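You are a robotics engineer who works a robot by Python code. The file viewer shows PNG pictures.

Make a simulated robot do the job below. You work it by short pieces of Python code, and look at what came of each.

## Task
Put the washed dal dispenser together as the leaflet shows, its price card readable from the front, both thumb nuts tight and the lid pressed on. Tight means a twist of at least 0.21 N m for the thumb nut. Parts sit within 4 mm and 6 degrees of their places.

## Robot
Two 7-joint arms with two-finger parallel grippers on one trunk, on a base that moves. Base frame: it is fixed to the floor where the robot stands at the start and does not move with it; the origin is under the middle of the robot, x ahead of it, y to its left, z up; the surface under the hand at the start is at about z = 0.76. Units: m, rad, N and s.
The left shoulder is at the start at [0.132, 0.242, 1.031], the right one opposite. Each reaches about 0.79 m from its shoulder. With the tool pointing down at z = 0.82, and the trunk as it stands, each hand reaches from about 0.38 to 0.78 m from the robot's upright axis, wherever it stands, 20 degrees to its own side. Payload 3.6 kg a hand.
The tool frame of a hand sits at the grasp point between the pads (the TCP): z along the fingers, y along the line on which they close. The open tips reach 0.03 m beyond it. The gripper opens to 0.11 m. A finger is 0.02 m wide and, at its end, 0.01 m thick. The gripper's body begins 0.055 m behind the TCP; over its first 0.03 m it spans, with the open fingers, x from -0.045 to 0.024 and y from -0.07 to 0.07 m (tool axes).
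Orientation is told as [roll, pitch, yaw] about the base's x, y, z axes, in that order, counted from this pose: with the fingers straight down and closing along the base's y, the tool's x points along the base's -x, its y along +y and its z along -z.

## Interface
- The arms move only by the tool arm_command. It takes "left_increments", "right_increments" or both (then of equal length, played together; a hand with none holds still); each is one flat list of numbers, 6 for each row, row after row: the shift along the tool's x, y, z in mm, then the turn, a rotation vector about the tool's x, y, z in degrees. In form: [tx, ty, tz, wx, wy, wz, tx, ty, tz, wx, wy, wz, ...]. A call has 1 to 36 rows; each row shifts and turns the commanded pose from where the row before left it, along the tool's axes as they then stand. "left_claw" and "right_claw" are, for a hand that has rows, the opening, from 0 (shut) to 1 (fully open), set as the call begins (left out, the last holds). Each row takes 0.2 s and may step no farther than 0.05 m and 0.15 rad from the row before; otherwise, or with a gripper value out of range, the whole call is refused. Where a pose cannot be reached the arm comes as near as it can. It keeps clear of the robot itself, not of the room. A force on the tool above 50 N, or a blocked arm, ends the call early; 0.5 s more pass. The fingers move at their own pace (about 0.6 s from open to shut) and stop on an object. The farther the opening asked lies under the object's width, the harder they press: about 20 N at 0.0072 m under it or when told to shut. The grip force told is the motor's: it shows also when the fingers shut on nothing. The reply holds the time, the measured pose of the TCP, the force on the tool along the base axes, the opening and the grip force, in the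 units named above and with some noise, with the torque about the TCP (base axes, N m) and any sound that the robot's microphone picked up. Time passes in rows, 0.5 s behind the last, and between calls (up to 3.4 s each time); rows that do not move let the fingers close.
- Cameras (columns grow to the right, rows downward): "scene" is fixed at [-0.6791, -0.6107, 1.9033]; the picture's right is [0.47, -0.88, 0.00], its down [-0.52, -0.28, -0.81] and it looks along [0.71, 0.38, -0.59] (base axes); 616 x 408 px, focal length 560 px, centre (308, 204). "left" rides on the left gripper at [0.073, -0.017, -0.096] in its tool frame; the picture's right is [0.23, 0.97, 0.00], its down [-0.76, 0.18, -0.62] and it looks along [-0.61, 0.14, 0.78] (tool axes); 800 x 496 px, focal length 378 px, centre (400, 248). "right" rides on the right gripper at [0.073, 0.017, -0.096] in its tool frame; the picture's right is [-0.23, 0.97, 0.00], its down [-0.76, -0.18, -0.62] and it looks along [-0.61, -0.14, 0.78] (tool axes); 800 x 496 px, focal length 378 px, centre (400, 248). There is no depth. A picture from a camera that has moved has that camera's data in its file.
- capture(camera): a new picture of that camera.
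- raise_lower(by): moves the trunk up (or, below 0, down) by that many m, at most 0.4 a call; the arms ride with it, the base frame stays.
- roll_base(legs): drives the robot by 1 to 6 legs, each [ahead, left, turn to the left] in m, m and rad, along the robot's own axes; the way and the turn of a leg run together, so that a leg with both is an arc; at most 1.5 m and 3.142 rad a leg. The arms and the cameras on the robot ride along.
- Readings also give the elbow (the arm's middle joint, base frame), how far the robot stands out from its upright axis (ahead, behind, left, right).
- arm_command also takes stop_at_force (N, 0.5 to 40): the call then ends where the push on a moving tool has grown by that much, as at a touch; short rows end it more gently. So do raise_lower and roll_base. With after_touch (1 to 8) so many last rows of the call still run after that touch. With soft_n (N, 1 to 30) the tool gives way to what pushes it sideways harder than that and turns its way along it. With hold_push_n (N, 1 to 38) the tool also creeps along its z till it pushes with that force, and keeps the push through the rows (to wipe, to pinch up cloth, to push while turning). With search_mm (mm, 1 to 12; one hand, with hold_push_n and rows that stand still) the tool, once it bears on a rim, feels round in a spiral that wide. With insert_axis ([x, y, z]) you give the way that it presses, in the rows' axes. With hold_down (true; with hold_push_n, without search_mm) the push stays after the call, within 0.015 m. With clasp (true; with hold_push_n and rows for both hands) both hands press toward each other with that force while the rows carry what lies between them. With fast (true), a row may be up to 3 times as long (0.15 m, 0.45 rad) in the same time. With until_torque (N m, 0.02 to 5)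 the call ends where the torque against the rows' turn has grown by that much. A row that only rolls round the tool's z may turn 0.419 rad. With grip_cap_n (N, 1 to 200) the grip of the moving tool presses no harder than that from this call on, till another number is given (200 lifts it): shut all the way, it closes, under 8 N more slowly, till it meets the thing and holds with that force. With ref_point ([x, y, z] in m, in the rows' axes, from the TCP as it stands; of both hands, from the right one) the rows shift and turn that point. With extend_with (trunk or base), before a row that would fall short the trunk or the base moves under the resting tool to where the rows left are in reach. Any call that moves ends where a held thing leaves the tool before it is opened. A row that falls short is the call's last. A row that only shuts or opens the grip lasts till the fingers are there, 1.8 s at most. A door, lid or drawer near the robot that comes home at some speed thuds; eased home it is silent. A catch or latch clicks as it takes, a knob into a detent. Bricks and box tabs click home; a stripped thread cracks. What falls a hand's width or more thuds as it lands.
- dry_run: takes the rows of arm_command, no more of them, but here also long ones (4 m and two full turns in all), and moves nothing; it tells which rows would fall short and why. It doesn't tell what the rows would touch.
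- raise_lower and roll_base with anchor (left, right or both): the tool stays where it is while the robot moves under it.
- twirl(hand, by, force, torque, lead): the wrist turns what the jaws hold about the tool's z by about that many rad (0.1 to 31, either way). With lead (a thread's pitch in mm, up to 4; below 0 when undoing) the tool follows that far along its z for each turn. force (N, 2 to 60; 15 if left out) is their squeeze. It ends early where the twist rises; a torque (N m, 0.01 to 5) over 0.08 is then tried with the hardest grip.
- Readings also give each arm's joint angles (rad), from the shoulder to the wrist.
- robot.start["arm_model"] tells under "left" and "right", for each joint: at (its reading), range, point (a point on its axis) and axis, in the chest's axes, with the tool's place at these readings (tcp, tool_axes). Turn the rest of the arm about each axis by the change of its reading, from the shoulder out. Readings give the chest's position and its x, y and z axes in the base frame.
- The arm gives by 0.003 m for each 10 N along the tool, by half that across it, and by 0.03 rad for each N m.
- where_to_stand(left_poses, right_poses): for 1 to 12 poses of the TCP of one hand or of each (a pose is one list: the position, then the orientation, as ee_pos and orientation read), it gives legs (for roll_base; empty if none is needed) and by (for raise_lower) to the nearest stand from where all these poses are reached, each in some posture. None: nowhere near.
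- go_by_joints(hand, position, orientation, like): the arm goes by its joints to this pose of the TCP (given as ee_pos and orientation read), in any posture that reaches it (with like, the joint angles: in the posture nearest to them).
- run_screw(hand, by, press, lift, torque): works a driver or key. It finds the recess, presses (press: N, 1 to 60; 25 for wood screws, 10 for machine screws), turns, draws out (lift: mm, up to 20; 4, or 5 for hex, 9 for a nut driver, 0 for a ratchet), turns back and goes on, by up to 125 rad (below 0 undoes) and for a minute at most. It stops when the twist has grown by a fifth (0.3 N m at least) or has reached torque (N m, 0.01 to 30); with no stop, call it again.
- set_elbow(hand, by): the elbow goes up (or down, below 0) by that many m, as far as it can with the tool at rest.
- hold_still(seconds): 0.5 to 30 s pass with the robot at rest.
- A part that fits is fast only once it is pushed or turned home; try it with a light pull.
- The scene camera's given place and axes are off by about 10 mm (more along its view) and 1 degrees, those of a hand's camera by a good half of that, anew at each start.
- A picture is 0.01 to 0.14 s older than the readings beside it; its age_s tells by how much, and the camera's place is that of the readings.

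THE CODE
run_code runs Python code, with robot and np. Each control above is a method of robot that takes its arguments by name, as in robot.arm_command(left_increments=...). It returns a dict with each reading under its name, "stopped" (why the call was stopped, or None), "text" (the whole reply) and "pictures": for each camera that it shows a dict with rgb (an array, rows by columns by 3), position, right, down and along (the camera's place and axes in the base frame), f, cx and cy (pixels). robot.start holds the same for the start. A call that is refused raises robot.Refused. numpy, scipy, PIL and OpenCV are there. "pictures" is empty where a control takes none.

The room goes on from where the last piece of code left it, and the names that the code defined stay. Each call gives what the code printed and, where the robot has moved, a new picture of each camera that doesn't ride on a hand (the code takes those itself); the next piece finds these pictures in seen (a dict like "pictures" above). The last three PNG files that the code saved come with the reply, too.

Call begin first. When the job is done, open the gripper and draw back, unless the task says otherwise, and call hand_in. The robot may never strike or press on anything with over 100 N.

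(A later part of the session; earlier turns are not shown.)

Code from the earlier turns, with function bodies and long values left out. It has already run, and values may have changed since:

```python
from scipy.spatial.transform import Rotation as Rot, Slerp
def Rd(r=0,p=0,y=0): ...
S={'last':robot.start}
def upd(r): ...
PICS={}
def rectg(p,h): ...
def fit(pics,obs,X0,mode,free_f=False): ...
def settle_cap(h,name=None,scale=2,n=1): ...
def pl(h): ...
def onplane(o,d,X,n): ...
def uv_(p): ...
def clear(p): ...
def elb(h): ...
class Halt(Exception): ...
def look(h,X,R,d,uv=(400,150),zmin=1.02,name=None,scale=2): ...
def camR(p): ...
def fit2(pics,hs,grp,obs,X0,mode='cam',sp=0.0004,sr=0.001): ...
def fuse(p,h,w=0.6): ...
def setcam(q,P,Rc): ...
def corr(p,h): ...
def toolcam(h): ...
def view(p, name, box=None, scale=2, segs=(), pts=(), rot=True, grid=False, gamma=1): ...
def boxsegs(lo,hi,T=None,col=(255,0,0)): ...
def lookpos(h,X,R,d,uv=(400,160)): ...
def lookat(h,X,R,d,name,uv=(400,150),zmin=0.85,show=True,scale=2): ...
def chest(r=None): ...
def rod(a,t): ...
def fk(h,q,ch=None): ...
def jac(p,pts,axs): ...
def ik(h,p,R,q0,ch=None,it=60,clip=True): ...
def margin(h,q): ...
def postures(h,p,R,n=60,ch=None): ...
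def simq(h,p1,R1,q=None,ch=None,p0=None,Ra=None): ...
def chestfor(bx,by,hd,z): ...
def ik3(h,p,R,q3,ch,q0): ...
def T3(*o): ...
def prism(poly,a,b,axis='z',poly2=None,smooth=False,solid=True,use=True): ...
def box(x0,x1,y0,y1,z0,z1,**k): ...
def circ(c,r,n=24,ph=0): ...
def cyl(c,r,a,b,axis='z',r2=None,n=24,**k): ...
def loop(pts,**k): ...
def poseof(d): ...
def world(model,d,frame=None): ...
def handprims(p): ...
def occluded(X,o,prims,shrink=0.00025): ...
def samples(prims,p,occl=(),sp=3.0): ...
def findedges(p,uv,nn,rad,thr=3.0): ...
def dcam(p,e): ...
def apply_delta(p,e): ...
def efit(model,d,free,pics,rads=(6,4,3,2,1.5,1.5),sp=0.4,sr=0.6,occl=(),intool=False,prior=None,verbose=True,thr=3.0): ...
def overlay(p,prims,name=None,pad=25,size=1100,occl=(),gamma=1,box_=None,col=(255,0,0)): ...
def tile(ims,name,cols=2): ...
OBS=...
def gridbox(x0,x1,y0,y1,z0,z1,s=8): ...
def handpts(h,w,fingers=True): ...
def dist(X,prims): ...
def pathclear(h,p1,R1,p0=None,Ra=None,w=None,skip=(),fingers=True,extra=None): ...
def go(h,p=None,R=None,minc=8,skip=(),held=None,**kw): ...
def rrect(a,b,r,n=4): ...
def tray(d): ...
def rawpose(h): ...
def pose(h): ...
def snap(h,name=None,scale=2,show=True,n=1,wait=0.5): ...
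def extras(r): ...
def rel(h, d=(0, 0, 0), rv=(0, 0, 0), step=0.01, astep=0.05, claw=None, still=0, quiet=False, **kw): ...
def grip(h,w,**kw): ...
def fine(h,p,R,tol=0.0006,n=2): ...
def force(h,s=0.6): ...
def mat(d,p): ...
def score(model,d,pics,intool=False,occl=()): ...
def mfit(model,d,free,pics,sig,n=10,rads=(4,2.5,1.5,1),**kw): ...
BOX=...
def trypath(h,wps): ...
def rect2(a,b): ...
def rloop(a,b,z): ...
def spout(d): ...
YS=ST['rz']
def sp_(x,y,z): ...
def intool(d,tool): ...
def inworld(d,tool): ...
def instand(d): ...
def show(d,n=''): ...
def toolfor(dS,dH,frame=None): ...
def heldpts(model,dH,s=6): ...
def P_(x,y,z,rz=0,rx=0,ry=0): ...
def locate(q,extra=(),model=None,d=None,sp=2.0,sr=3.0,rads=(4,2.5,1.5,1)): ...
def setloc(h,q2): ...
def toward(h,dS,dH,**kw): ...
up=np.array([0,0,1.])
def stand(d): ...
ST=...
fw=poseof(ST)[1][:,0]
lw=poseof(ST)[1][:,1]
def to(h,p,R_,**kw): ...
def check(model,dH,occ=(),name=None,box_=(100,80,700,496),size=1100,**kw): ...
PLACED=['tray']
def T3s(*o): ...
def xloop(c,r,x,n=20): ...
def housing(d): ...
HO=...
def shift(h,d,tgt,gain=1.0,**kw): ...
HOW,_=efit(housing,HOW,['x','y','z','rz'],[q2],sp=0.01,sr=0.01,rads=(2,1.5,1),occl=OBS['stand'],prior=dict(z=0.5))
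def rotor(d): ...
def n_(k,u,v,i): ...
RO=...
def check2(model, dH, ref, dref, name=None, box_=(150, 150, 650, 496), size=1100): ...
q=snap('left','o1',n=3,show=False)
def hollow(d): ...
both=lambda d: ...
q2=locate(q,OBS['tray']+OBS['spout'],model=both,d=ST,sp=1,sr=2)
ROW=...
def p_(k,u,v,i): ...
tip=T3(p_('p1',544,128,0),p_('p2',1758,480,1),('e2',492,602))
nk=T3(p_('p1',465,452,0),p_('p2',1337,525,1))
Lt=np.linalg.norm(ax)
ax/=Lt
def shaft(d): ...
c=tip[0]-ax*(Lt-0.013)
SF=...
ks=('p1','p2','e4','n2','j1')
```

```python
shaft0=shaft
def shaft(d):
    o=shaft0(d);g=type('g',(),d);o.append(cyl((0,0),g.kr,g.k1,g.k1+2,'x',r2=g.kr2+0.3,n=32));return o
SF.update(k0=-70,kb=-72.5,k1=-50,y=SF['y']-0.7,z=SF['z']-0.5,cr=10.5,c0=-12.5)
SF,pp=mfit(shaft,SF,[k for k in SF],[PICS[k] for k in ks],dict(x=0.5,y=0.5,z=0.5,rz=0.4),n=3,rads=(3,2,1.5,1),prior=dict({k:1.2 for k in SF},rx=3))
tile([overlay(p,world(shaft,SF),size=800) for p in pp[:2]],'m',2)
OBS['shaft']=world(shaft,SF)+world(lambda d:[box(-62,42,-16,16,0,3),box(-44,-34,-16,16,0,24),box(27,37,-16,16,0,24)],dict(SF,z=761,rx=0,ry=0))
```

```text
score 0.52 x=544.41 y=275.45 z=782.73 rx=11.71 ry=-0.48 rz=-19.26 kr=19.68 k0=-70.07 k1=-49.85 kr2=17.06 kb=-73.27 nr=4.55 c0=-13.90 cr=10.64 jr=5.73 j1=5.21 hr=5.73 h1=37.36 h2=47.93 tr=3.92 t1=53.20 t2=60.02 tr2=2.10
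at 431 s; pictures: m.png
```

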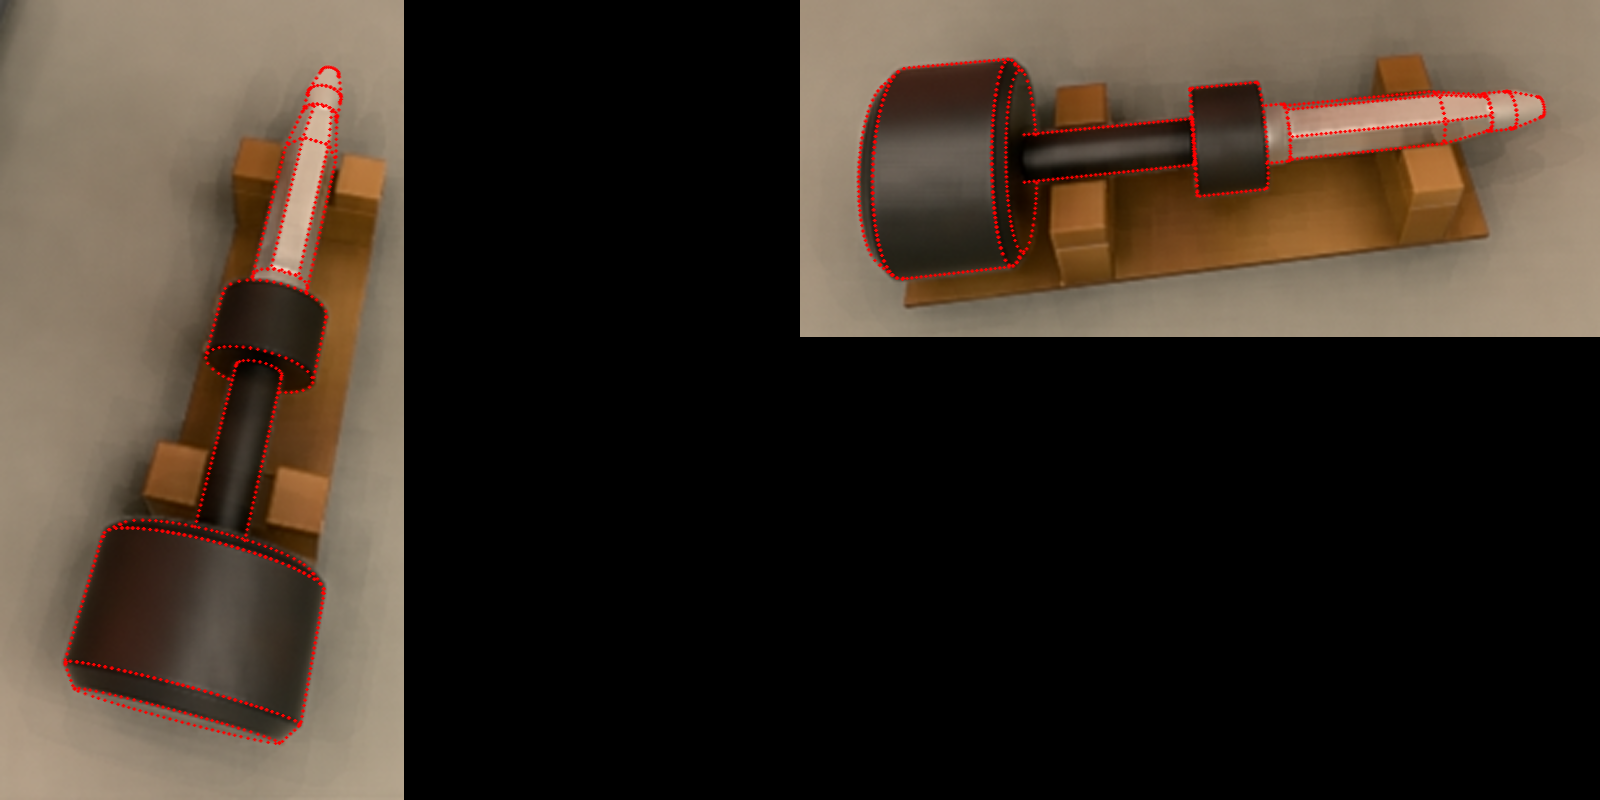

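```python
def gripfor(dobj,loc,pit,roll=0,back=20):
    t,R_=poseof(dict(dobj,rx=0));Rg=R_@Rot.from_euler('x',roll,degrees=True).as_matrix()@Rd(0,pit,0)
    return t+R_@np.array(loc)/1000-Rg[:,2]*back/1000,Rg
ZB=128.3
for pit in(-25,):
    pg,Rg=gripfor(SF,(-60.5,0,0),pit,4,21);FH=intool(SF,(pg,Rg));show(FH)
    print(pathclear('left',pg,Rg,pg+[0,0,0.05],Rg,w=0.056))
    trypath('left',[([0.48,0.24,0.88],Rd(0,-15,0)),(pg+[0,0,0.05],Rg),(pg,Rg),(pg+[0,0,0.08],Rg),toolfor(P_(-125,-90,ZB),FH),toolfor(P_(-110,0,ZB),FH),toolfor(P_(-27,0,ZB),FH)])
    print(pathclear('left',*toolfor(P_(-27,0,ZB),FH),*toolfor(P_(-100,0,ZB),FH),w=0.06))
go('left',[0.49,0.24,0.885],Rd(0,-15,0),quiet=True)
go('left',pg+[0,0,0.035],Rg,claw=0.058/0.11)
q=snap('left',n=3);q2=locate(q,model=shaft,d=SF,sp=1.5,sr=1.5);setloc('left',q2)
overlay(q2,world(shaft,SF),'m',size=700)
```

```text
x=-54.83 y=-0.00 z=46.57 rx=-172.29 ry=-25.00 rz=-180.00
{'stand': (35.7, [10.0, 44.0, 12.0]), 'table': (7.2, [10.0, -38.0, 30.0]), 'leaflet': (259.4, [-10.0, -38.0, 30.0]), 'hopper': (298.6, [-45.0, -70.0, -75.0]), 'shaft': (3.6, [-5.0, -28.0, 30.0]), 'tray': (80.6, [-28.0, 70.0, -55.0]), 'spout': (58.8, [-28.0, 70.0, -55.0]), 'housing': (63.0, [-36.0, 70.0, -55.0]), 'rotor': (62.9, [-45.0, 70.0, -65.0]), 'cradle': (35.2, [-10.0, -44.0, -3.0])}
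[0.48 0.24 0.88] ok True min clear 0.163 margin 0.45 elbow [0.287 0.482 1.13 ] [ 1.02  0.97 -1.44  2.07  1.25 -1.52  1.63]
[0.478 0.297 0.851] ok True min clear 0.109 margin 0.44 elbow [0.234 0.517 1.146] [ 0.89  1.17 -1.47  2.05  0.87 -1.05  1.13]
[0.478 0.297 0.801] ok True min clear 0.108 margin 0.53 elbow [0.239 0.504 1.121] [ 0.81  1.09 -1.49  1.91  0.74 -0.95  1.13]
[0.478 0.297 0.881] ok True min clear 0.108 margin 0.39 elbow [0.23  0.523 1.16 ] [ 0.94  1.21 -1.45  2.13  0.95 -1.12  1.13]
[0.404 0.402 0.907] ok True min clear 0.105 margin 0.34 elbow [0.127 0.556 1.25 ] [ 0.89  1.66 -1.48  2.16  1.27 -0.6   0.61]
[0.441 0.485 0.907] ok True min clear 0.124 margin 0.43 elbow [0.134 0.555 1.245] [ 0.91  1.64 -1.43  1.83  1.85 -0.62 -0.  ]
[0.521 0.465 0.907] ok True min clear 0.117 margin 0.72 elbow [0.191 0.545 1.204] [ 0.99  1.41 -1.35  1.64  1.82 -0.82  0.14]
{'stand': (18.8, [-10.0, -30.0, 25.0]), 'table': (110.7, [10.0, 40.0, 30.0]), 'leaflet': (320.7, [-10.0, 40.0, 30.0]), 'hopper': (476.7, [24.0, -70.0, -55.0]), 'shaft': (53.1, [5.0, -40.0, 30.0]), 'tray': (80.8, [10.0, 40.0, 30.0]), 'spout': (25.3, [-5.0, 30.0, 30.0]), 'housing': (47.8, [-10.0, 40.0, 30.0]), 'rotor': (53.4, [-10.0, 40.0, 30.0]), 'cradle': (183.9, [24.0, -70.0, -55.0])}
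left t 436.0 pos [0.4785, 0.2999, 0.8358] rpy [  4.5 -25.4 -21.1] F [0.2, -0.2, -0.3] T [-0.02, -0.04, 0.0] w 0.0576 gf 0.2 stopped: None
   elbow [0.2338 0.5125 1.1375] 0.107 q [0.845, 1.148, -1.452, 2.012, 0.826, -1.023, 1.121]
locate: shift [ 0.8 -0.4 -1.5] turn [-0.01 -0.03  0.01] score 0.50
at 436 s; pictures: scene, m.png
```

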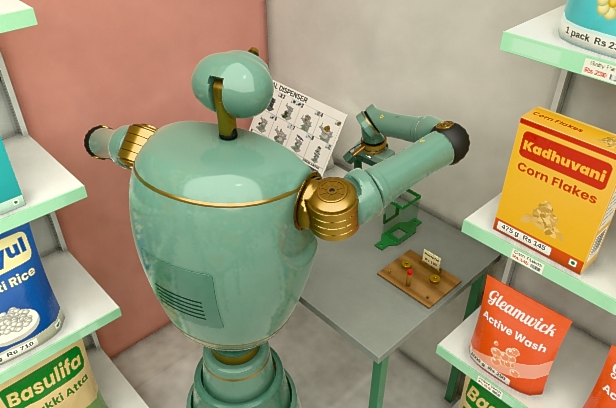

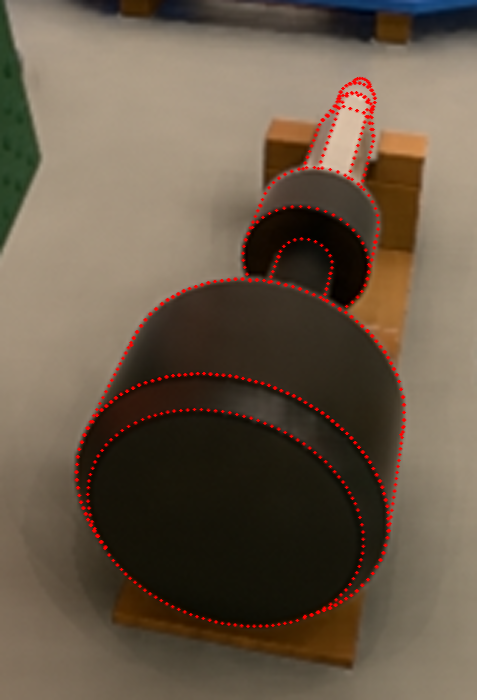

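```python
r=upd(robot.set_elbow(hand='left',by=0.045));print(r['stopped'],elb('left'),r['left_joint angles'])
q=snap('left',n=2);q2=locate(q,model=shaft,d=SF,sp=1.5,sr=1.5);setloc('left',q2)
r=to('left',pg,Rg,step=0.004,stop_at_force=3);assert not r['stopped']
q=snap('left',n=2);q2=locate(q,model=shaft,d=SF,sp=1.5,sr=1.5);FH=intool(SF,q2['tool']);show(FH)
rel('left',Rg@np.array([0,FH['y']+0.4,0])/1000,quiet=True,still=1)
r=grip('left',0.028)
r=rel('left',(0,0,0.035),step=0.005,stop_at_force=4)
q=snap('left',n=3)
FH.update(y=-0.4,rz=-180)
FH,_=mfit(shaft,FH,['x','y','z','ry','rz'],[q],dict(x=0.7,z=0.7,ry=0.7),n=5,intool=True,prior=dict(x=1,y=0.5,z=1,ry=1.5,rz=0.7,rx=0.5))
overlay(q,world(shaft,FH,q['tool']),'m',size=700)
OBS['shaftcradle']=OBS.pop('shaft')[-3:]
```

```text
None (array([0.2709, 0.5103, 1.1791]), np.float64(0.15798764077045122)) [1.318, 1.112, -2.032, 2.009, 0.726, -0.888, 1.344]
locate: shift [ 0.8 -0.4 -1.4] turn [-0.02 -0.04  0.01] score 0.50
left t 440.4 pos [0.4777, 0.2972, 0.8016] rpy [  4.4 -25.4 -21. ] F [0.5, 0.6, 1.0] T [0.01, -0.03, -0.01] w 0.0576 gf 0.0 stopped: None
locate: shift [ 1.3 -1.1 -1.4] turn [0.01 0.04 0.02] score 0.59
 x=-53.46 y=0.41 z=45.85 rx=-172.43 ry=-24.90 rz=-179.85
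left t 442.4 pos [0.479, 0.2978, 0.8028] rpy [  4.5 -25.4 -21. ] F [0.3, 0.4, 0.6] T [0.01, -0.03, -0.02] w 0.0387 gf 19.8 stopped: None
left t 444.5 pos [0.4783, 0.2976, 0.8367] rpy [  4.5 -25.3 -21. ] F [-0.5, 0.0, -0.5] T [0.02, 0.03, -0.03] w 0.0387 gf 20.0 stopped: None
score 0.59 x=-53.42 y=-0.62 z=46.17 ry=-24.91 rz=-179.80
at 445 s; pictures: scene, m.png
```

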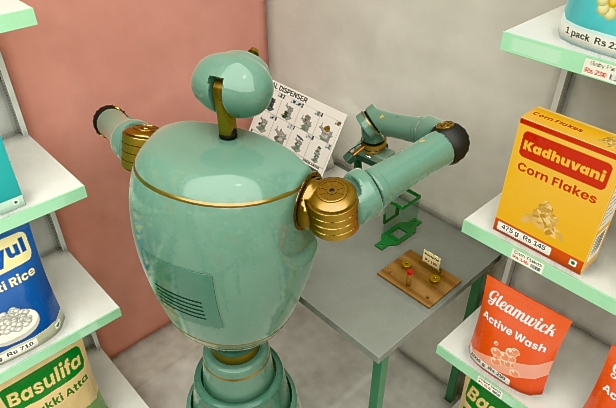

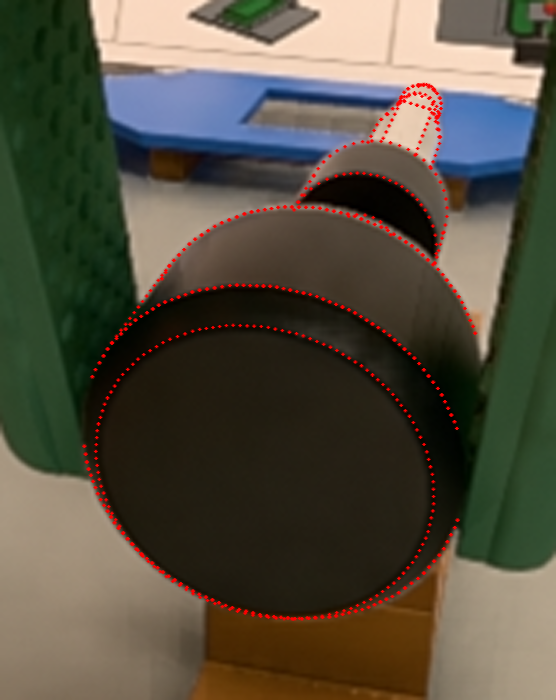

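```python
hp=heldpts(shaft,FH)
HS=instand(HOW);show(HS);ZB=HS['z']+HO['bz'];YB=HS['y']+0.0-HO['a']*np.sin(np.radians(HS['rz']));XB=HS['x']-HO['a'];print(XB,YB,ZB)
go('left',pose('left')[0]+[-0.02,0.01,0.06],held=hp,quiet=True)
go('left',*toolfor(P_(-125,-90,ZB),FH),held=hp)
go('left',*toolfor(P_(-112,0,ZB),FH),held=hp)
go('left',*toolfor(P_(-98,YB,ZB),FH),held=hp,minc=4)
d,q2=check2(shaft,FH,housing,HOW,name='m',box_=(250,130,550,400),size=1100)
def tipof(d): return mat(d,(SF['t2'],0,0))*1000
print('tip',tipof(d))
```

```text
x=0.51 y=-0.14 z=96.62 rx=0.00 ry=0.00 rz=0.27
-26.68272807155169 -0.2690809764505465 128.4571134077371
left t 449.1 pos [0.4068, 0.4004, 0.9063] rpy [ -8.5 -24.7 -10.4] F [0.4, 0.2, -0.2] T [0.01, 0.02, 0.01] w 0.0386 gf 19.7 stopped: None
   elbow [0.1202 0.558  1.238 ] 0.117 q [1.443, 1.662, -2.004, 2.149, 1.306, -0.661, 0.59]
left t 451.5 pos [0.4397, 0.4864, 0.9085] rpy [ -8.5 -24.6 -10.3] F [-0.7, 0.7, -0.4] T [0.02, 0.03, 0.0] w 0.0386 gf 20.7 stopped: None
   elbow [0.1232 0.5546 1.2372] 0.121 q [1.436, 1.648, -1.923, 1.833, 1.829, -0.674, 0.021]
left t 452.1 pos [0.4538, 0.4832, 0.9069] rpy [ -8.5 -24.5 -10.8] F [-0.1, -0.3, -0.7] T [0.01, 0.04, 0.01] w 0.0386 gf 20.3 stopped: None
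   elbow [0.1409 0.5545 1.2354] 0.138 q [1.435, 1.602, -1.913, 1.799, 1.838, -0.681, 0.03]
locate: shift [ 0.  -0.2 -0.2] turn [ 0.07 -0.    0.06] score 0.55
seen x=-98.09 y=-0.72 z=127.72 rx=0.09 ry=0.05 rz=-0.27
tip [-38.0671  -1.0105 127.6762]
at 453 s; pictures: scene, m.png
```

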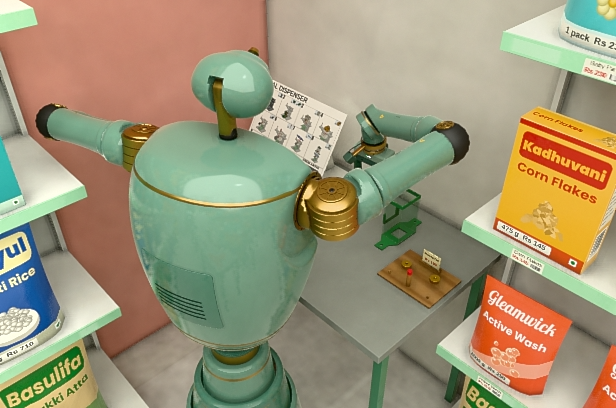

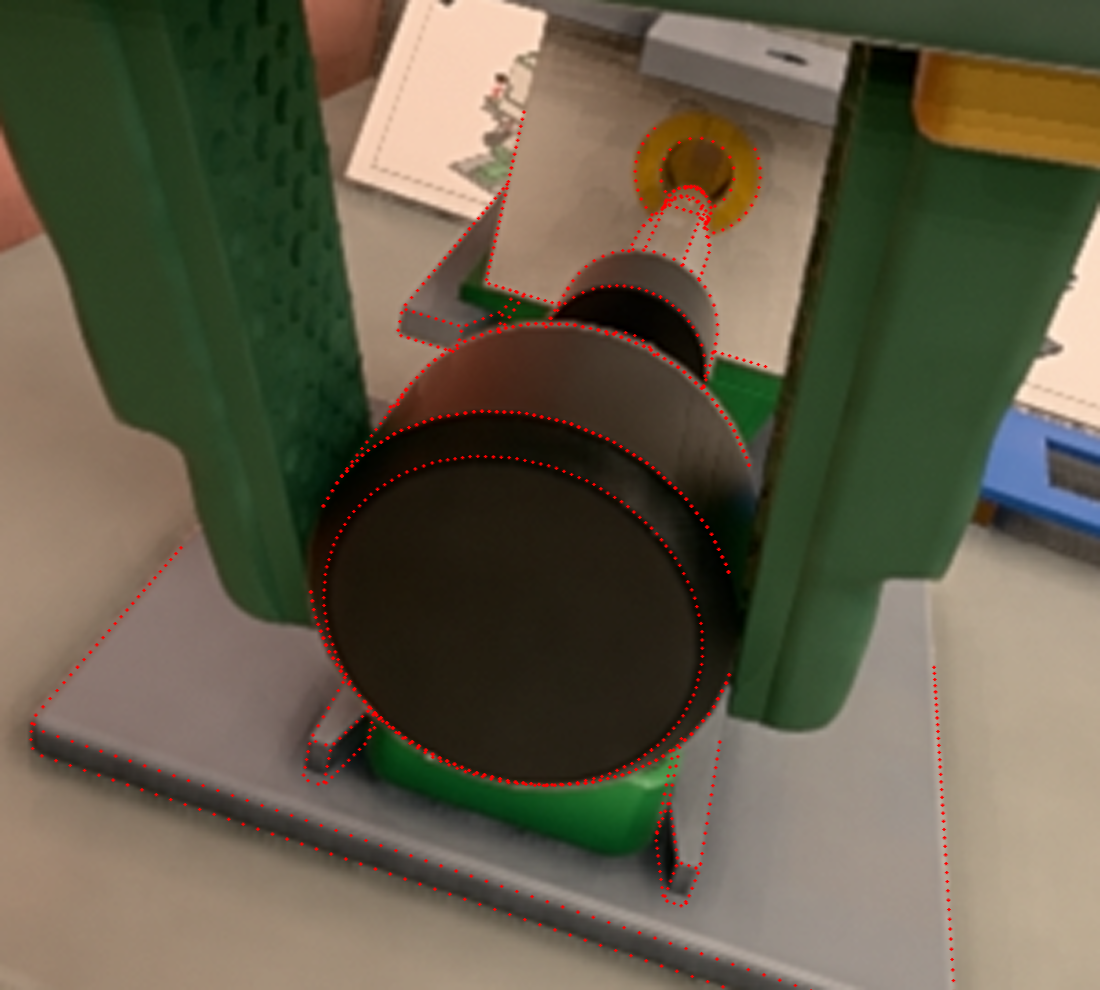

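```python
def tipd(d): t=tipof(d);return dict(x=t[0],y=t[1],z=t[2])
for i in range(3):
    t=tipd(d);rel('left',poseof(ST)[1]@np.array([-31-t['x'],0.85*(YB-t['y']),0.85*(ZB-t['z'])])/1000,step=0.003,still=1,quiet=True)
    d,q2=check2(shaft,FH,housing,HOW);t=tipof(d);print('tip',t)
    if abs(t[1]-YB)<0.5 and abs(t[2]-ZB)<0.5: break
r=rel('left',fw*0.028,step=0.002,stop_at_force=3);print(force('left'))
d,q2=check2(shaft,FH,housing,HOW,name='m',box_=(250,130,550,400),size=900);print('tip',tipof(d))
```

```text
locate: shift [-0.  -0.1  0.1] turn [ 0.12 -0.02  0.05] score 0.54
seen x=-91.34 y=-0.17 z=128.09 rx=0.02 ry=0.01 rz=-0.31
tip [-31.3234  -0.5015 128.0831]
left t 457.3 pos [0.4868, 0.4752, 0.9083] rpy [ -8.4 -24.5 -10.8] F [0.5, 0.5, -0.5] T [-0.04, 0.0, -0.02] w 0.0386 gf 20.2 stopped: None
[ 0.09  0.23 -0.44]
locate: shift [ 0.8 -0.3 -0.8] turn [ 0.04 -0.01  0.02] score 0.52
seen x=-63.72 y=-0.98 z=128.06 rx=0.04 ry=-0.02 rz=-0.30
tip [ -3.7008  -1.2924 128.0791]
at 458 s; pictures: scene, m.png
```

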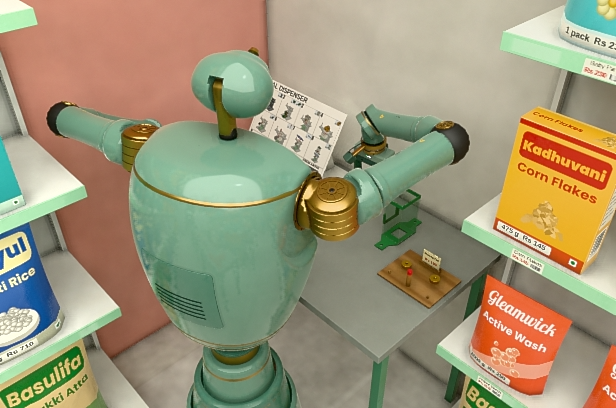

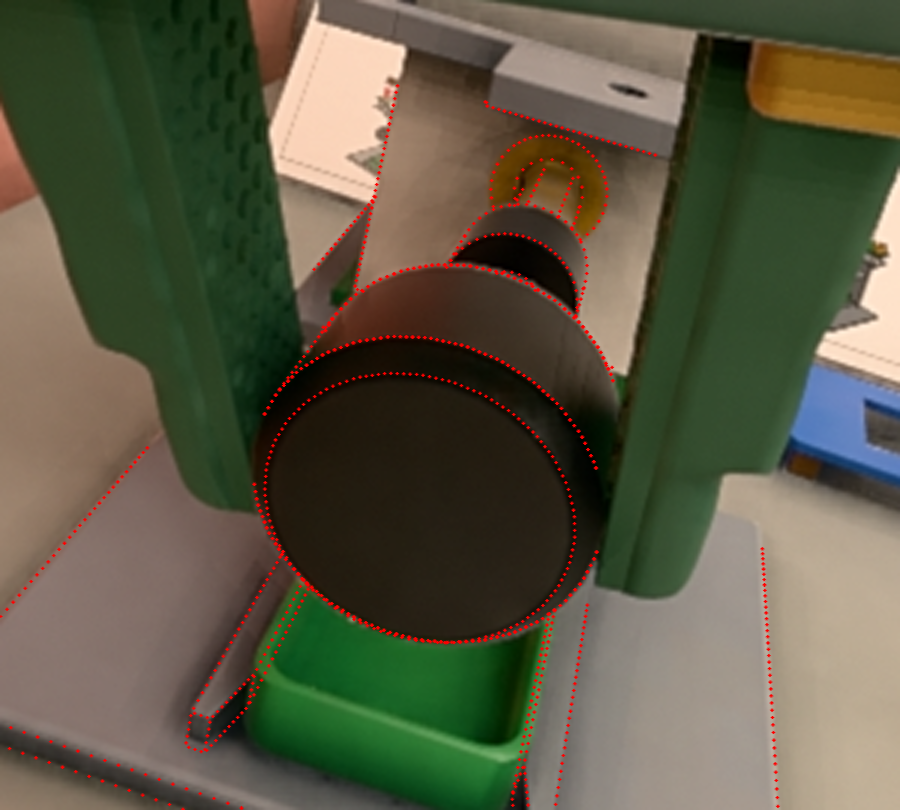

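```python
rel('left',lw*0.0007+up*0.0002,quiet=True)
r=rel('left',fw*0.030,step=0.002,stop_at_force=4);print(force('left'))
d,q2=check2(shaft,FH,housing,HOW);print('tip',tipof(d))
if not r['stopped']:
    r=rel('left',fw*0.011,step=0.0008,stop_at_force=4);print(force('left'))
    d,q2=check2(shaft,FH,housing,HOW,name='m',box_=(250,130,550,400),size=900);print('tip',tipof(d))
```

```text
left t 462.7 pos [0.5168, 0.468, 0.908] rpy [ -8.4 -24.5 -10.8] F [0.3, -0.4, -1.2] T [-0.01, 0.04, -0.02] w 0.0386 gf 20.4 stopped: None
[-0.19 -0.04 -0.87]
locate: shift [ 0.4  0.5 -0.7] turn [ 0.04  0.08 -0.01] score 0.44
seen x=-33.37 y=0.32 z=128.08 rx=-0.01 ry=0.14 rz=-0.30
tip [ 26.65     0.009  127.9328]
left t 466.8 pos [0.5215, 0.4646, 0.9087] rpy [ -8.4 -24.5 -10.8] F [-1.5, 0.6, -1.7] T [0.06, 0.09, 0.01] w 0.0386 gf 20.5 stopped: stopped in row 12 (left hand): the force on the tool changed by as much as was asked; the commanded pose now lies on the row's line, as far along as the tool got
   | stopped in row 12 (left hand): the force on the tool changed by as much as was asked; the commanded pose now lies on the row's line, as far along as the tool got
[-2.04  0.51 -0.74]
locate: shift [ 1.1  0.5 -0.7] turn [-0.03  0.07  0.03] score 0.41
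seen x=-26.60 y=-0.09 z=128.15 rx=-0.12 ry=0.18 rz=-0.31
tip [ 33.4159  -0.4139 127.9651]
at 468 s; pictures: scene, m.png
```

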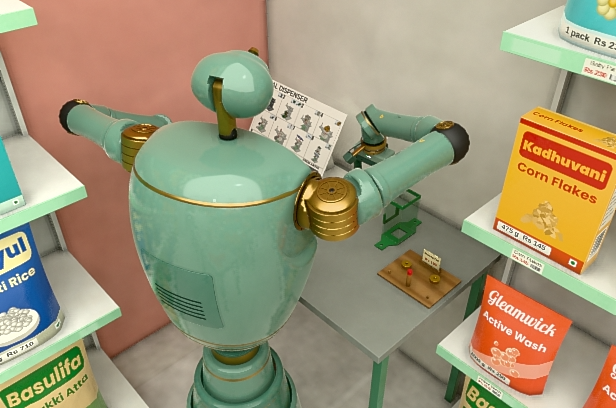

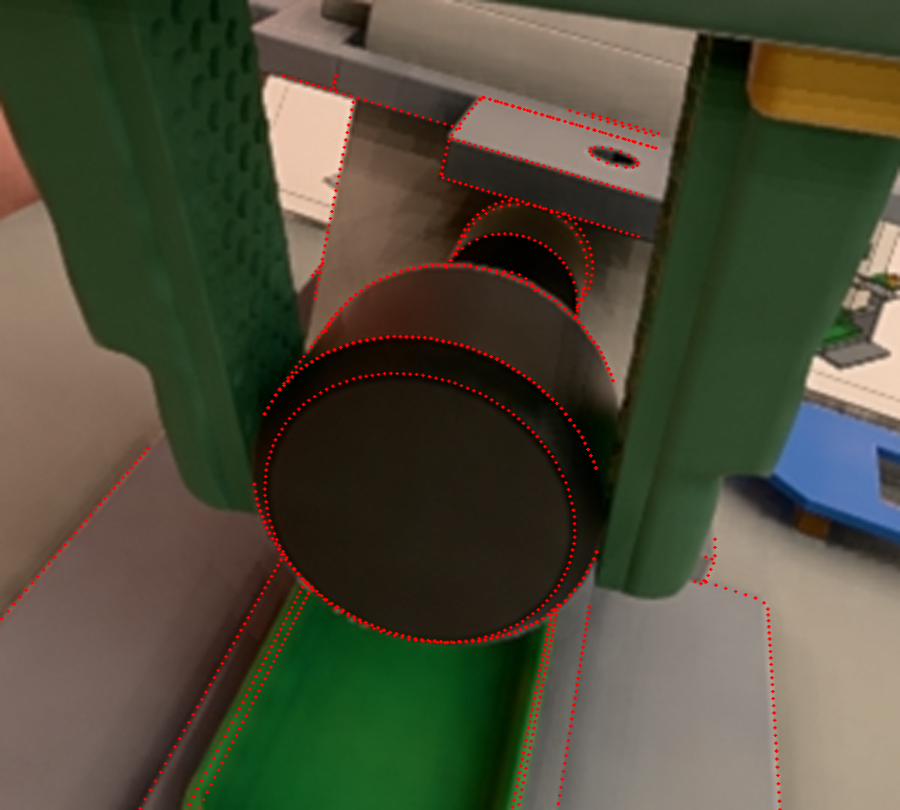

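```python
rel('left',-fw*0.0003,quiet=True)
grip('left',0.06)
a,b=pose('left');r=rel('left',-b[:,2]*0.05,step=0.008,stop_at_force=3)
go('left',sp_(-50,-10,262),Rd(0,5,YS),claw=1)
q=snap('left','o2',n=3,show=False)
SFW=inworld(dict(SF,x=-26.7,y=-0.2,z=128.2,rx=0,ry=0,rz=0),poseof(ST))
q2=locate(q,OBS['tray']+OBS['spout']+world(shaft,SFW),model=both,d=ST,sp=1,sr=2)
SFW,_=efit(shaft,SFW,['x','y','z','rz','ry'],[q2],sp=0.01,sr=0.01,rads=(3,2,1.5,1),occl=OBS['stand']+OBS['housing'],prior=dict(z=0.3,y=0.5,ry=0.5,rz=0.5));show(instand(SFW))
overlay(q2,world(both,ST)+world(shaft,SFW),'m',size=1000,box_=(200,180,620,496))
OBS['shaft']=world(shaft,SFW);PLACED.append('shaft')
```

```text
left t 469.2 pos [0.5228, 0.4666, 0.9089] rpy [ -8.5 -24.5 -10.8] F [0.1, -0.5, -0.4] T [0.02, 0.02, 0.0] w 0.0596 gf 0.1 stopped: None
left t 471.7 pos [0.5039, 0.4769, 0.9541] rpy [ -8.4 -24.5 -10.8] F [0.0, -0.3, -0.3] T [0.0, -0.03, -0.01] w 0.0596 gf 0.0 stopped: None
left t 474.3 pos [0.5619, 0.4412, 1.0216] rpy [  0.    5.  -14.1] F [-0.3, 0.2, 0.2] T [0.01, -0.01, 0.0] w 0.1096 gf 0.2 stopped: None
   elbow [0.3009 0.5033 1.2538] 0.228 q [1.726, 1.072, -1.78, 1.405, 2.204, -1.82, 0.653]
locate: shift [0.2 0.2 0.4] turn [-0.    0.15  0.01] score 0.46
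n 167 med 0.34 x=587.80(0.18) y=445.26(0.20) z=888.14(0.29) rz=-13.77(0.21) ry=-0.34(0.40)
 x=-26.87 y=-0.30 z=128.14 rx=-0.00 ry=-0.34 rz=0.44
at 475 s; pictures: scene, m.png
```

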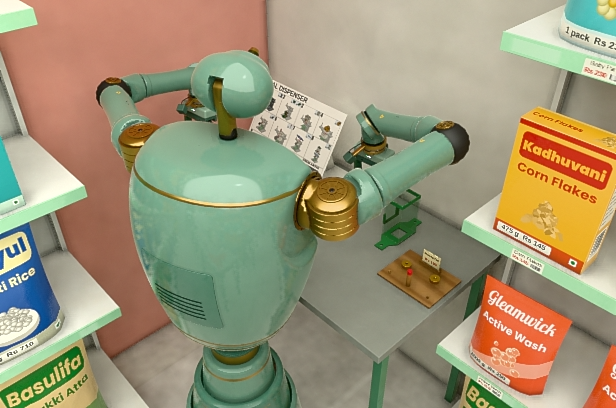

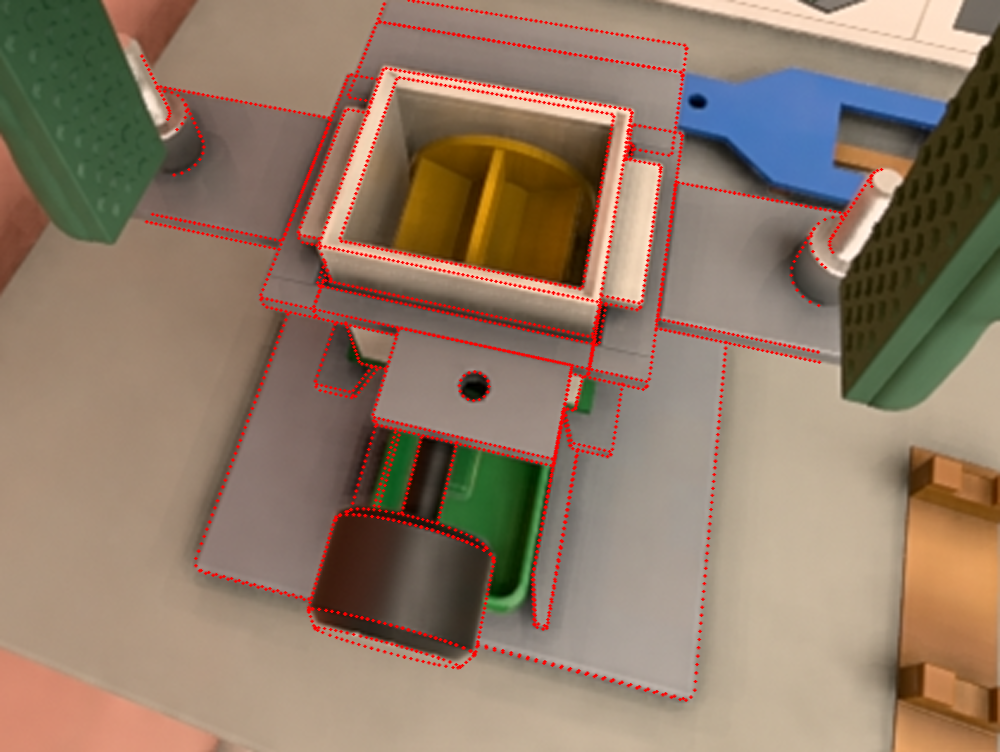

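```python
print(pose('right')[0],elb('right'))
for wps in([([0.52,-0.15,1.15],Rd(0,0,0)),([0.42,-0.22,1.12],Rd(0,0,0)),([0.36,-0.28,1.0],Rd(0,0,0))],[([0.52,-0.15,1.22],Rd(0,-10,0)),([0.42,-0.24,1.15],Rd(0,0,0)),([0.36,-0.28,1.0],Rd(0,0,0))]):
    trypath('right',wps);print()
go('left',[0.50,0.30,1.08],Rd(0,0,-15))
```

```text
[ 0.5805 -0.1601  1.0316] (array([ 0.3976, -0.386 ,  1.294 ]), np.float64(0.11912548094420533))
[ 0.52 -0.15  1.15] ok True min clear 0.112 margin 0.44 elbow [ 0.371 -0.397  1.361] [ 2.13  0.6  -1.87  1.81 -1.75  1.76 -2.56]
[ 0.42 -0.22  1.12] ok True min clear 0.090 margin 0.23 elbow [ 0.302 -0.483  1.338] [ 2.18  0.96 -1.92  2.28 -1.84  1.74 -2.43]
[ 0.36 -0.28  1.  ] ok True min clear 0.109 margin 0.02 elbow [ 0.241 -0.532  1.27 ] [ 1.99  1.25 -2.18  2.5  -2.22  1.56 -2.37]

[ 0.52 -0.15  1.22] ok True min clear 0.110 margin 0.46 elbow [ 0.347 -0.403  1.397] [ 2.28  0.63 -1.82  1.85 -1.79  1.8  -2.54]
[ 0.42 -0.24  1.15] ok True min clear 0.102 margin 0.26 elbow [ 0.281 -0.494  1.346] [ 2.28  1.02 -1.93  2.25 -1.8   1.83 -2.55]
[ 0.36 -0.28  1.  ] ok True min clear 0.123 margin 0.02 elbow [ 0.241 -0.532  1.27 ] [ 1.99  1.25 -2.19  2.5  -2.22  1.56 -2.37]

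left t 476.7 pos [0.4995, 0.3005, 1.0789] rpy [  0.2  -0.1 -15.3] F [0.0, 0.1, 0.2] T [-0.02, 0.02, -0.03] w 0.1096 gf 0.0 stopped: None
   elbow [0.2947 0.5016 1.2868] 0.248 q [1.955, 1.08, -1.838, 1.976, 2.255, -1.819, 1.183]
at 477 s; pictures: scene
```

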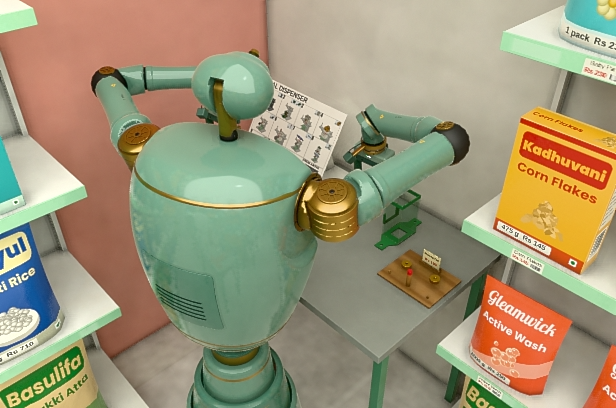

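```python
go('right',[0.52,-0.15,1.22],Rd(0,-10,0),seg=2)
go('right',[0.42,-0.24,1.15],Rd(0,0,0),seg=2)
go('right',[0.35,-0.33,1.0],Rd(0,0,-10),seg=2)
def sweep(dth,dx=0):
    b=S['last']['robot x, y, heading'];o=np.array([b[0],b[1],0]);res={}
    for h in('left','right'):
        p,R_,pts,axs=fk(h,S['last'][h+'_joint angles']);L_=[np.linspace(pts[1],pts[3],8),np.linspace(pts[3],pts[5],8)];X=np.vstack(L_);Hn=p+handpts(h,S['last'][h+'_grip_width'])[::7]@R_.T
        m=9;m2=9;m3=9
        for a in np.linspace(0,1,25):
            Rz=Rot.from_euler('z',dth*a,degrees=True).as_matrix()
            m=min(m,min(clear(x) for x in (X-o)@Rz.T+o));Hh=(Hn-o)@Rz.T+o;m2=min(m2,min(clear(x) for x in Hh[::5]));m3=min(m3,min(dist(Hh,v).min() for v in OBS.values()))
        res[h]=(round(m,3),round(m2,3),round(m3,3))
    return res
print(sweep(-30),sweep(-55))
```

```text
right t 480.2 pos [0.5203, -0.1477, 1.2191] rpy [  0.2 -10.   -0.4] F [0.1, 0.9, -0.2] T [0.0, 0.01, 0.01] w 0.1099 gf 0.1 stopped: None
   elbow [ 0.3489 -0.402   1.3995] 0.108 q [2.272, 0.623, -1.824, 1.852, -1.791, 1.789, -2.524]
right t 483.3 pos [0.4198, -0.2419, 1.151] rpy [-0.1 -0.2  0.1] F [-0.6, -0.6, -0.2] T [-0.01, 0.03, 0.01] w 0.1099 gf 0.0 stopped: None
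   elbow [ 0.2771 -0.4951  1.3457] 0.125 q [2.271, 1.03, -1.925, 2.255, -1.812, 1.838, -2.564]
right t 486.6 pos [0.3474, -0.3309, 1.0031] rpy [ 0.   0.3 -9.7] F [0.7, -0.3, -0.7] T [0.0, -0.01, 0.0] w 0.1099 gf 0.0 stopped: None
   elbow [ 0.1765 -0.5499  1.2539] 0.203 q [2.039, 1.494, -2.218, 2.482, -2.267, 1.655, -2.477]
{'left': (np.float64(0.211), np.float64(0.251), np.float64(0.09)), 'right': (np.float64(0.149), np.float64(0.035), np.float64(0.188))} {'left': (np.float64(0.211), np.float64(0.196), np.float64(0.09)), 'right': (np.float64(0.149), np.float64(0.035), np.float64(0.188))}
at 487 s; pictures: scene
```

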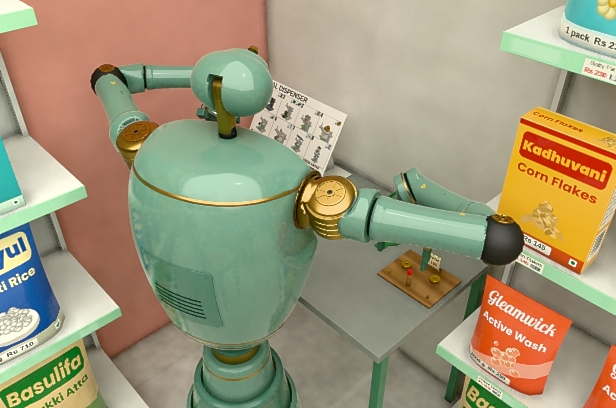

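```python
OBS['shelves']=world(lambda d:[box(*(np.clip(np.array([lo[0],hi[0],lo[1],hi[1],lo[2],hi[2]]),-1.5,2)*1000)) for lo,hi in BOX],dict(x=0,y=0,z=0,rz=-18.5))
trypath('right',[([0.28,-0.35,0.93],Rd(0,5,-10))])
go('right',[0.28,-0.35,0.93],Rd(0,5,-10))
s=sweep(-55);print(s)
assert min(s['right'][1],s['left'][1])>0.06
r=upd(robot.roll_base(legs=[[0,0,np.radians(-30)]]));extras(r);print(r['robot x, y, heading'],r['stopped'],elb('left'),elb('right'))
```

```text
[ 0.28 -0.35  0.93] ok True min clear 0.218 margin 0.01 elbow [ 0.12  -0.555  1.23 ] [ 1.87  1.65 -2.39  2.5  -2.45  1.51 -2.48]
right t 488.0 pos [0.2826, -0.3495, 0.9277] rpy [ -0.2   5.  -10. ] F [-0.3, -0.6, 1.0] T [-0.02, 0.03, -0.02] w 0.1099 gf 0.0 stopped: None
   elbow [ 0.1289 -0.5567  1.2354] 0.246 q [1.81, 1.614, -2.367, 2.482, -2.456, 1.468, -2.447]
{'left': (np.float64(0.214), np.float64(0.197), np.float64(0.091)), 'right': (np.float64(0.133), np.float64(0.082), np.float64(0.075))}
[0.0648, -0.0028, -0.525] None (array([0.5122, 0.3213, 1.293 ]), np.float64(0.37278016457155994)) (array([-0.1562, -0.5121,  1.2377]), np.float64(0.5200320523338356))
at 490 s; pictures: scene
```

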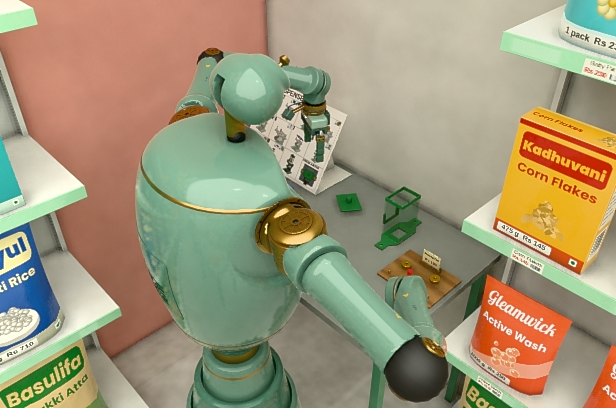

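```python
r=upd(robot.roll_base(legs=[[0,0,np.radians(-20)]]));extras(r);print(r['robot x, y, heading'],r['stopped'],pose('left')[0],elb('left'),elb('right'))
def armclear(h,p,R_):
    m=9
    for o in simq(h,np.array(p,float),R_):
        _,_,pts,_=fk(h,o[0]);m=min(m,min(clear(x) for x in np.linspace(pts[3],pts[5],8))-0.05,clear(pts[5])-0.07)
    return m
go1=go
def go(h,p=None,R=None,amin=0.015,**kw):
    a,b=pose(h);p=a if p is None else np.array(p,float);R=b if R is None else R
    m=armclear(h,p,R)
    if m<amin: raise Halt('forearm near shelf %.3f'%m)
    return go1(h,p,R,**kw)
OBS['board']=world(lambda d:[box(-75,75,-90,90,0,80)],dict(x=535,y=-345,z=760,rz=-18))
go('left',[0.50,-0.22,0.98],Rd(0,0,-50))
lookat('left',[0.50,-0.33,0.80],Rd(0,-5,-45),0.235,'q1',uv=(400,160),zmin=0.88,scale=1.6)
lookat('left',[0.52,-0.33,0.80],Rd(0,-10,-100),0.24,'q2',uv=(400,160),zmin=0.88,scale=1.6)
```

```text
[0.0682, 0.0, -0.889] None [ 0.5748 -0.1406  1.0792] (array([0.5985, 0.1466, 1.2949]), np.float64(0.3489451549880761)) (array([-0.3198, -0.3989,  1.2345]), np.float64(0.7052351597925876))
left t 493.3 pos [0.5006, -0.2195, 0.9784] rpy [ -0.2  -0.1 -50.1] F [0.4, -0.3, -0.4] T [0.01, -0.01, 0.0] w 0.1096 gf 0.0 stopped: None
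   elbow [0.5948 0.0436 1.2591] 0.32 q [1.71, 0.74, -1.909, 1.874, 1.948, -1.503, 1.583]
left t 494.8 pos [0.4694, -0.308, 0.919] rpy [  0.3  -4.9 -44.8] F [-0.3, 0.9, 0.6] T [0.0, -0.01, -0.01] w 0.1096 gf 0.1 stopped: None
   elbow [ 0.5563 -0.043   1.2184] 0.329 q [1.564, 0.431, -1.904, 1.564, 1.785, -1.393, 1.696]
left t 498.3 pos [0.5253, -0.2825, 0.9206] rpy [  -0.1  -10.  -100.2] F [0.8, 0.5, 1.3] T [0.0, 0.01, -0.03] w 0.1096 gf 0.1 stopped: None
   elbow [0.585  0.0236 1.2022] 0.323 q [1.484, 0.663, -1.782, 1.606, 1.742, -1.272, 0.482]
at 499 s; pictures: scene, q1.png, q2.png
```

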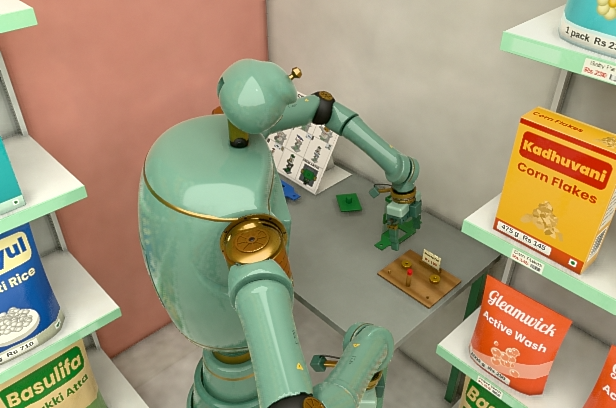

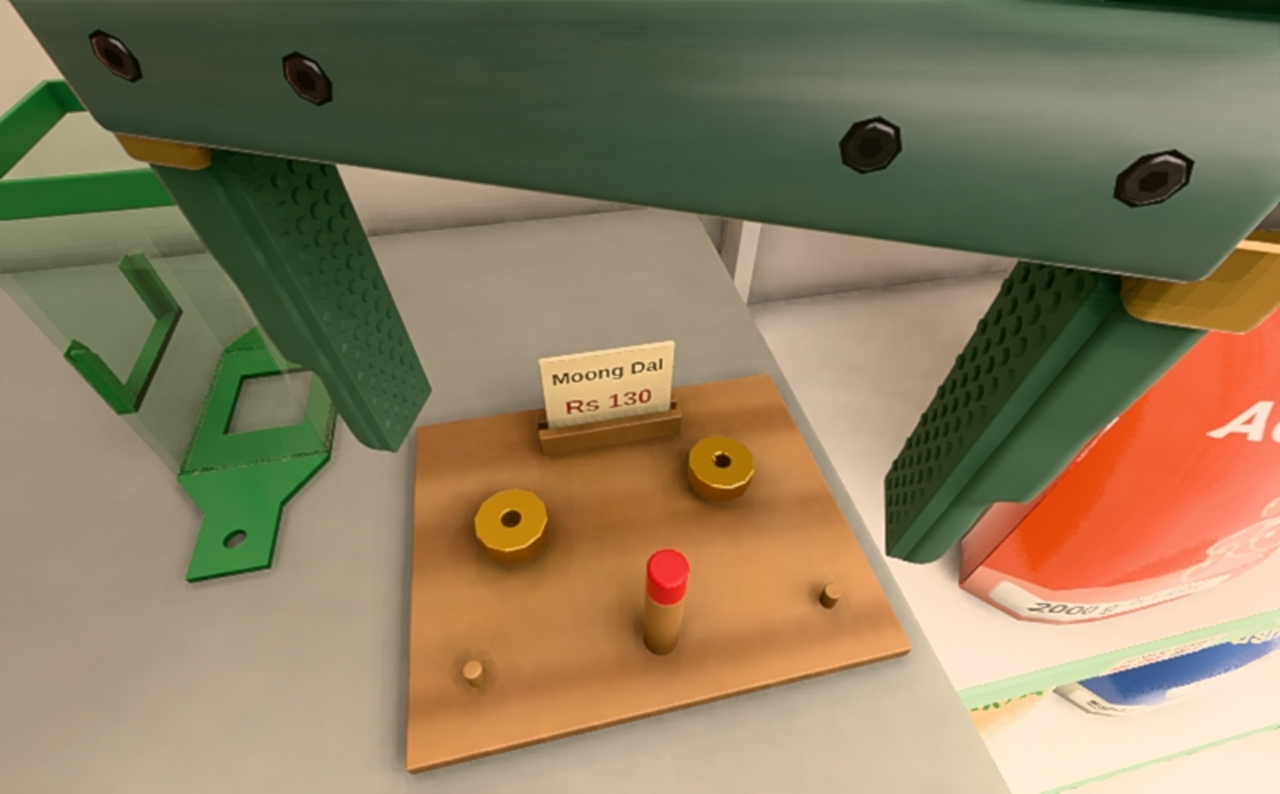

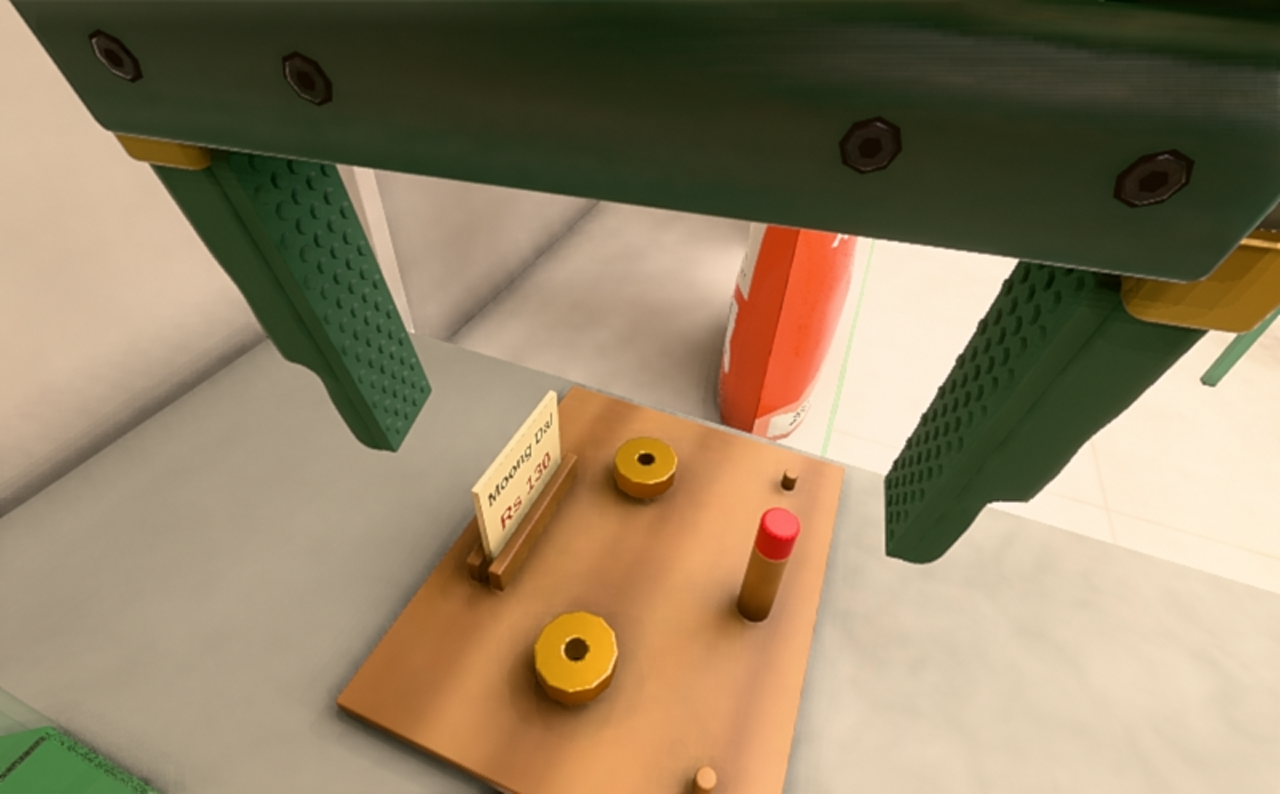

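```python
s=1.6
G=dict(pin=T3(('q1',668,567,s),('q2',779,525,s),('f2',868,373)),nutA=T3(('q1',511,518,s),('q2',576,649,s),('f2',712,378)),nutB=T3(('q1',722,460,s),('q2',646,459,s),('f2',910,327)),
 cardL=T3(('q1',540,359,s),('q2',475,490,s)),cardR=T3(('q1',674,342,s),('q2',554,392,s)),b1=T3(('q1',416,428,s),('q2',338,702,s)),b2=T3(('q1',770,374,s),('q2',571,386,s)),b3=T3(('q1',910,649,s),('q2',843,464,s)))
for k,v in G.items(): print(k,v)
def pinhead(d):
    g=type('g',(),d);return [cyl((0,0),g.r,-g.hh,-0.7),cyl((0,0),g.r,-0.7,0,r2=g.r-0.7,use=False),cyl((0,0),g.tr,-g.tl,-g.hh)]
c=G['pin'][0]*1000;PN=dict(x=c[0],y=c[1],z=c[2],rz=0,r=6.5,hh=14,tr=6.3,tl=c[2]-768)
PN,pp=mfit(pinhead,PN,['x','y','z','r','hh','tr','tl'],[PICS[k] for k in('q1','q2')],dict(x=0.5,y=0.5,hh=1),n=4,prior={k:1.5 for k in PN})
tile([overlay(p,world(pinhead,PN),size=600) for p in pp],'m')
```

```text
pin (array([ 0.4741, -0.3258,  0.824 ]), array([0.5, 0.7, 0.9]))
nutA (array([ 0.5426, -0.2949,  0.7842]), array([0.5, 0.4, 0.7]))
nutB (array([ 0.5218, -0.3892,  0.7838]), array([0.5, 0.7, 0.9]))
cardL (array([ 0.5832, -0.3317,  0.8237]), array([0.3, 0.3]))
cardR (array([ 0.5636, -0.3882,  0.8229]), array([0.3, 0.3]))
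b1 (array([ 0.6256, -0.2768,  0.768 ]), array([0., 0.]))
b2 (array([ 0.5684, -0.4617,  0.762 ]), array([0.1, 0.1]))
b3 (array([ 0.4199, -0.4075,  0.7672]), array([1.6, 1.6]))
score 0.74 x=473.55 y=-325.68 z=824.57 r=6.79 hh=13.28 tr=6.84 tl=58.12
at 499 s; pictures: m.png
```

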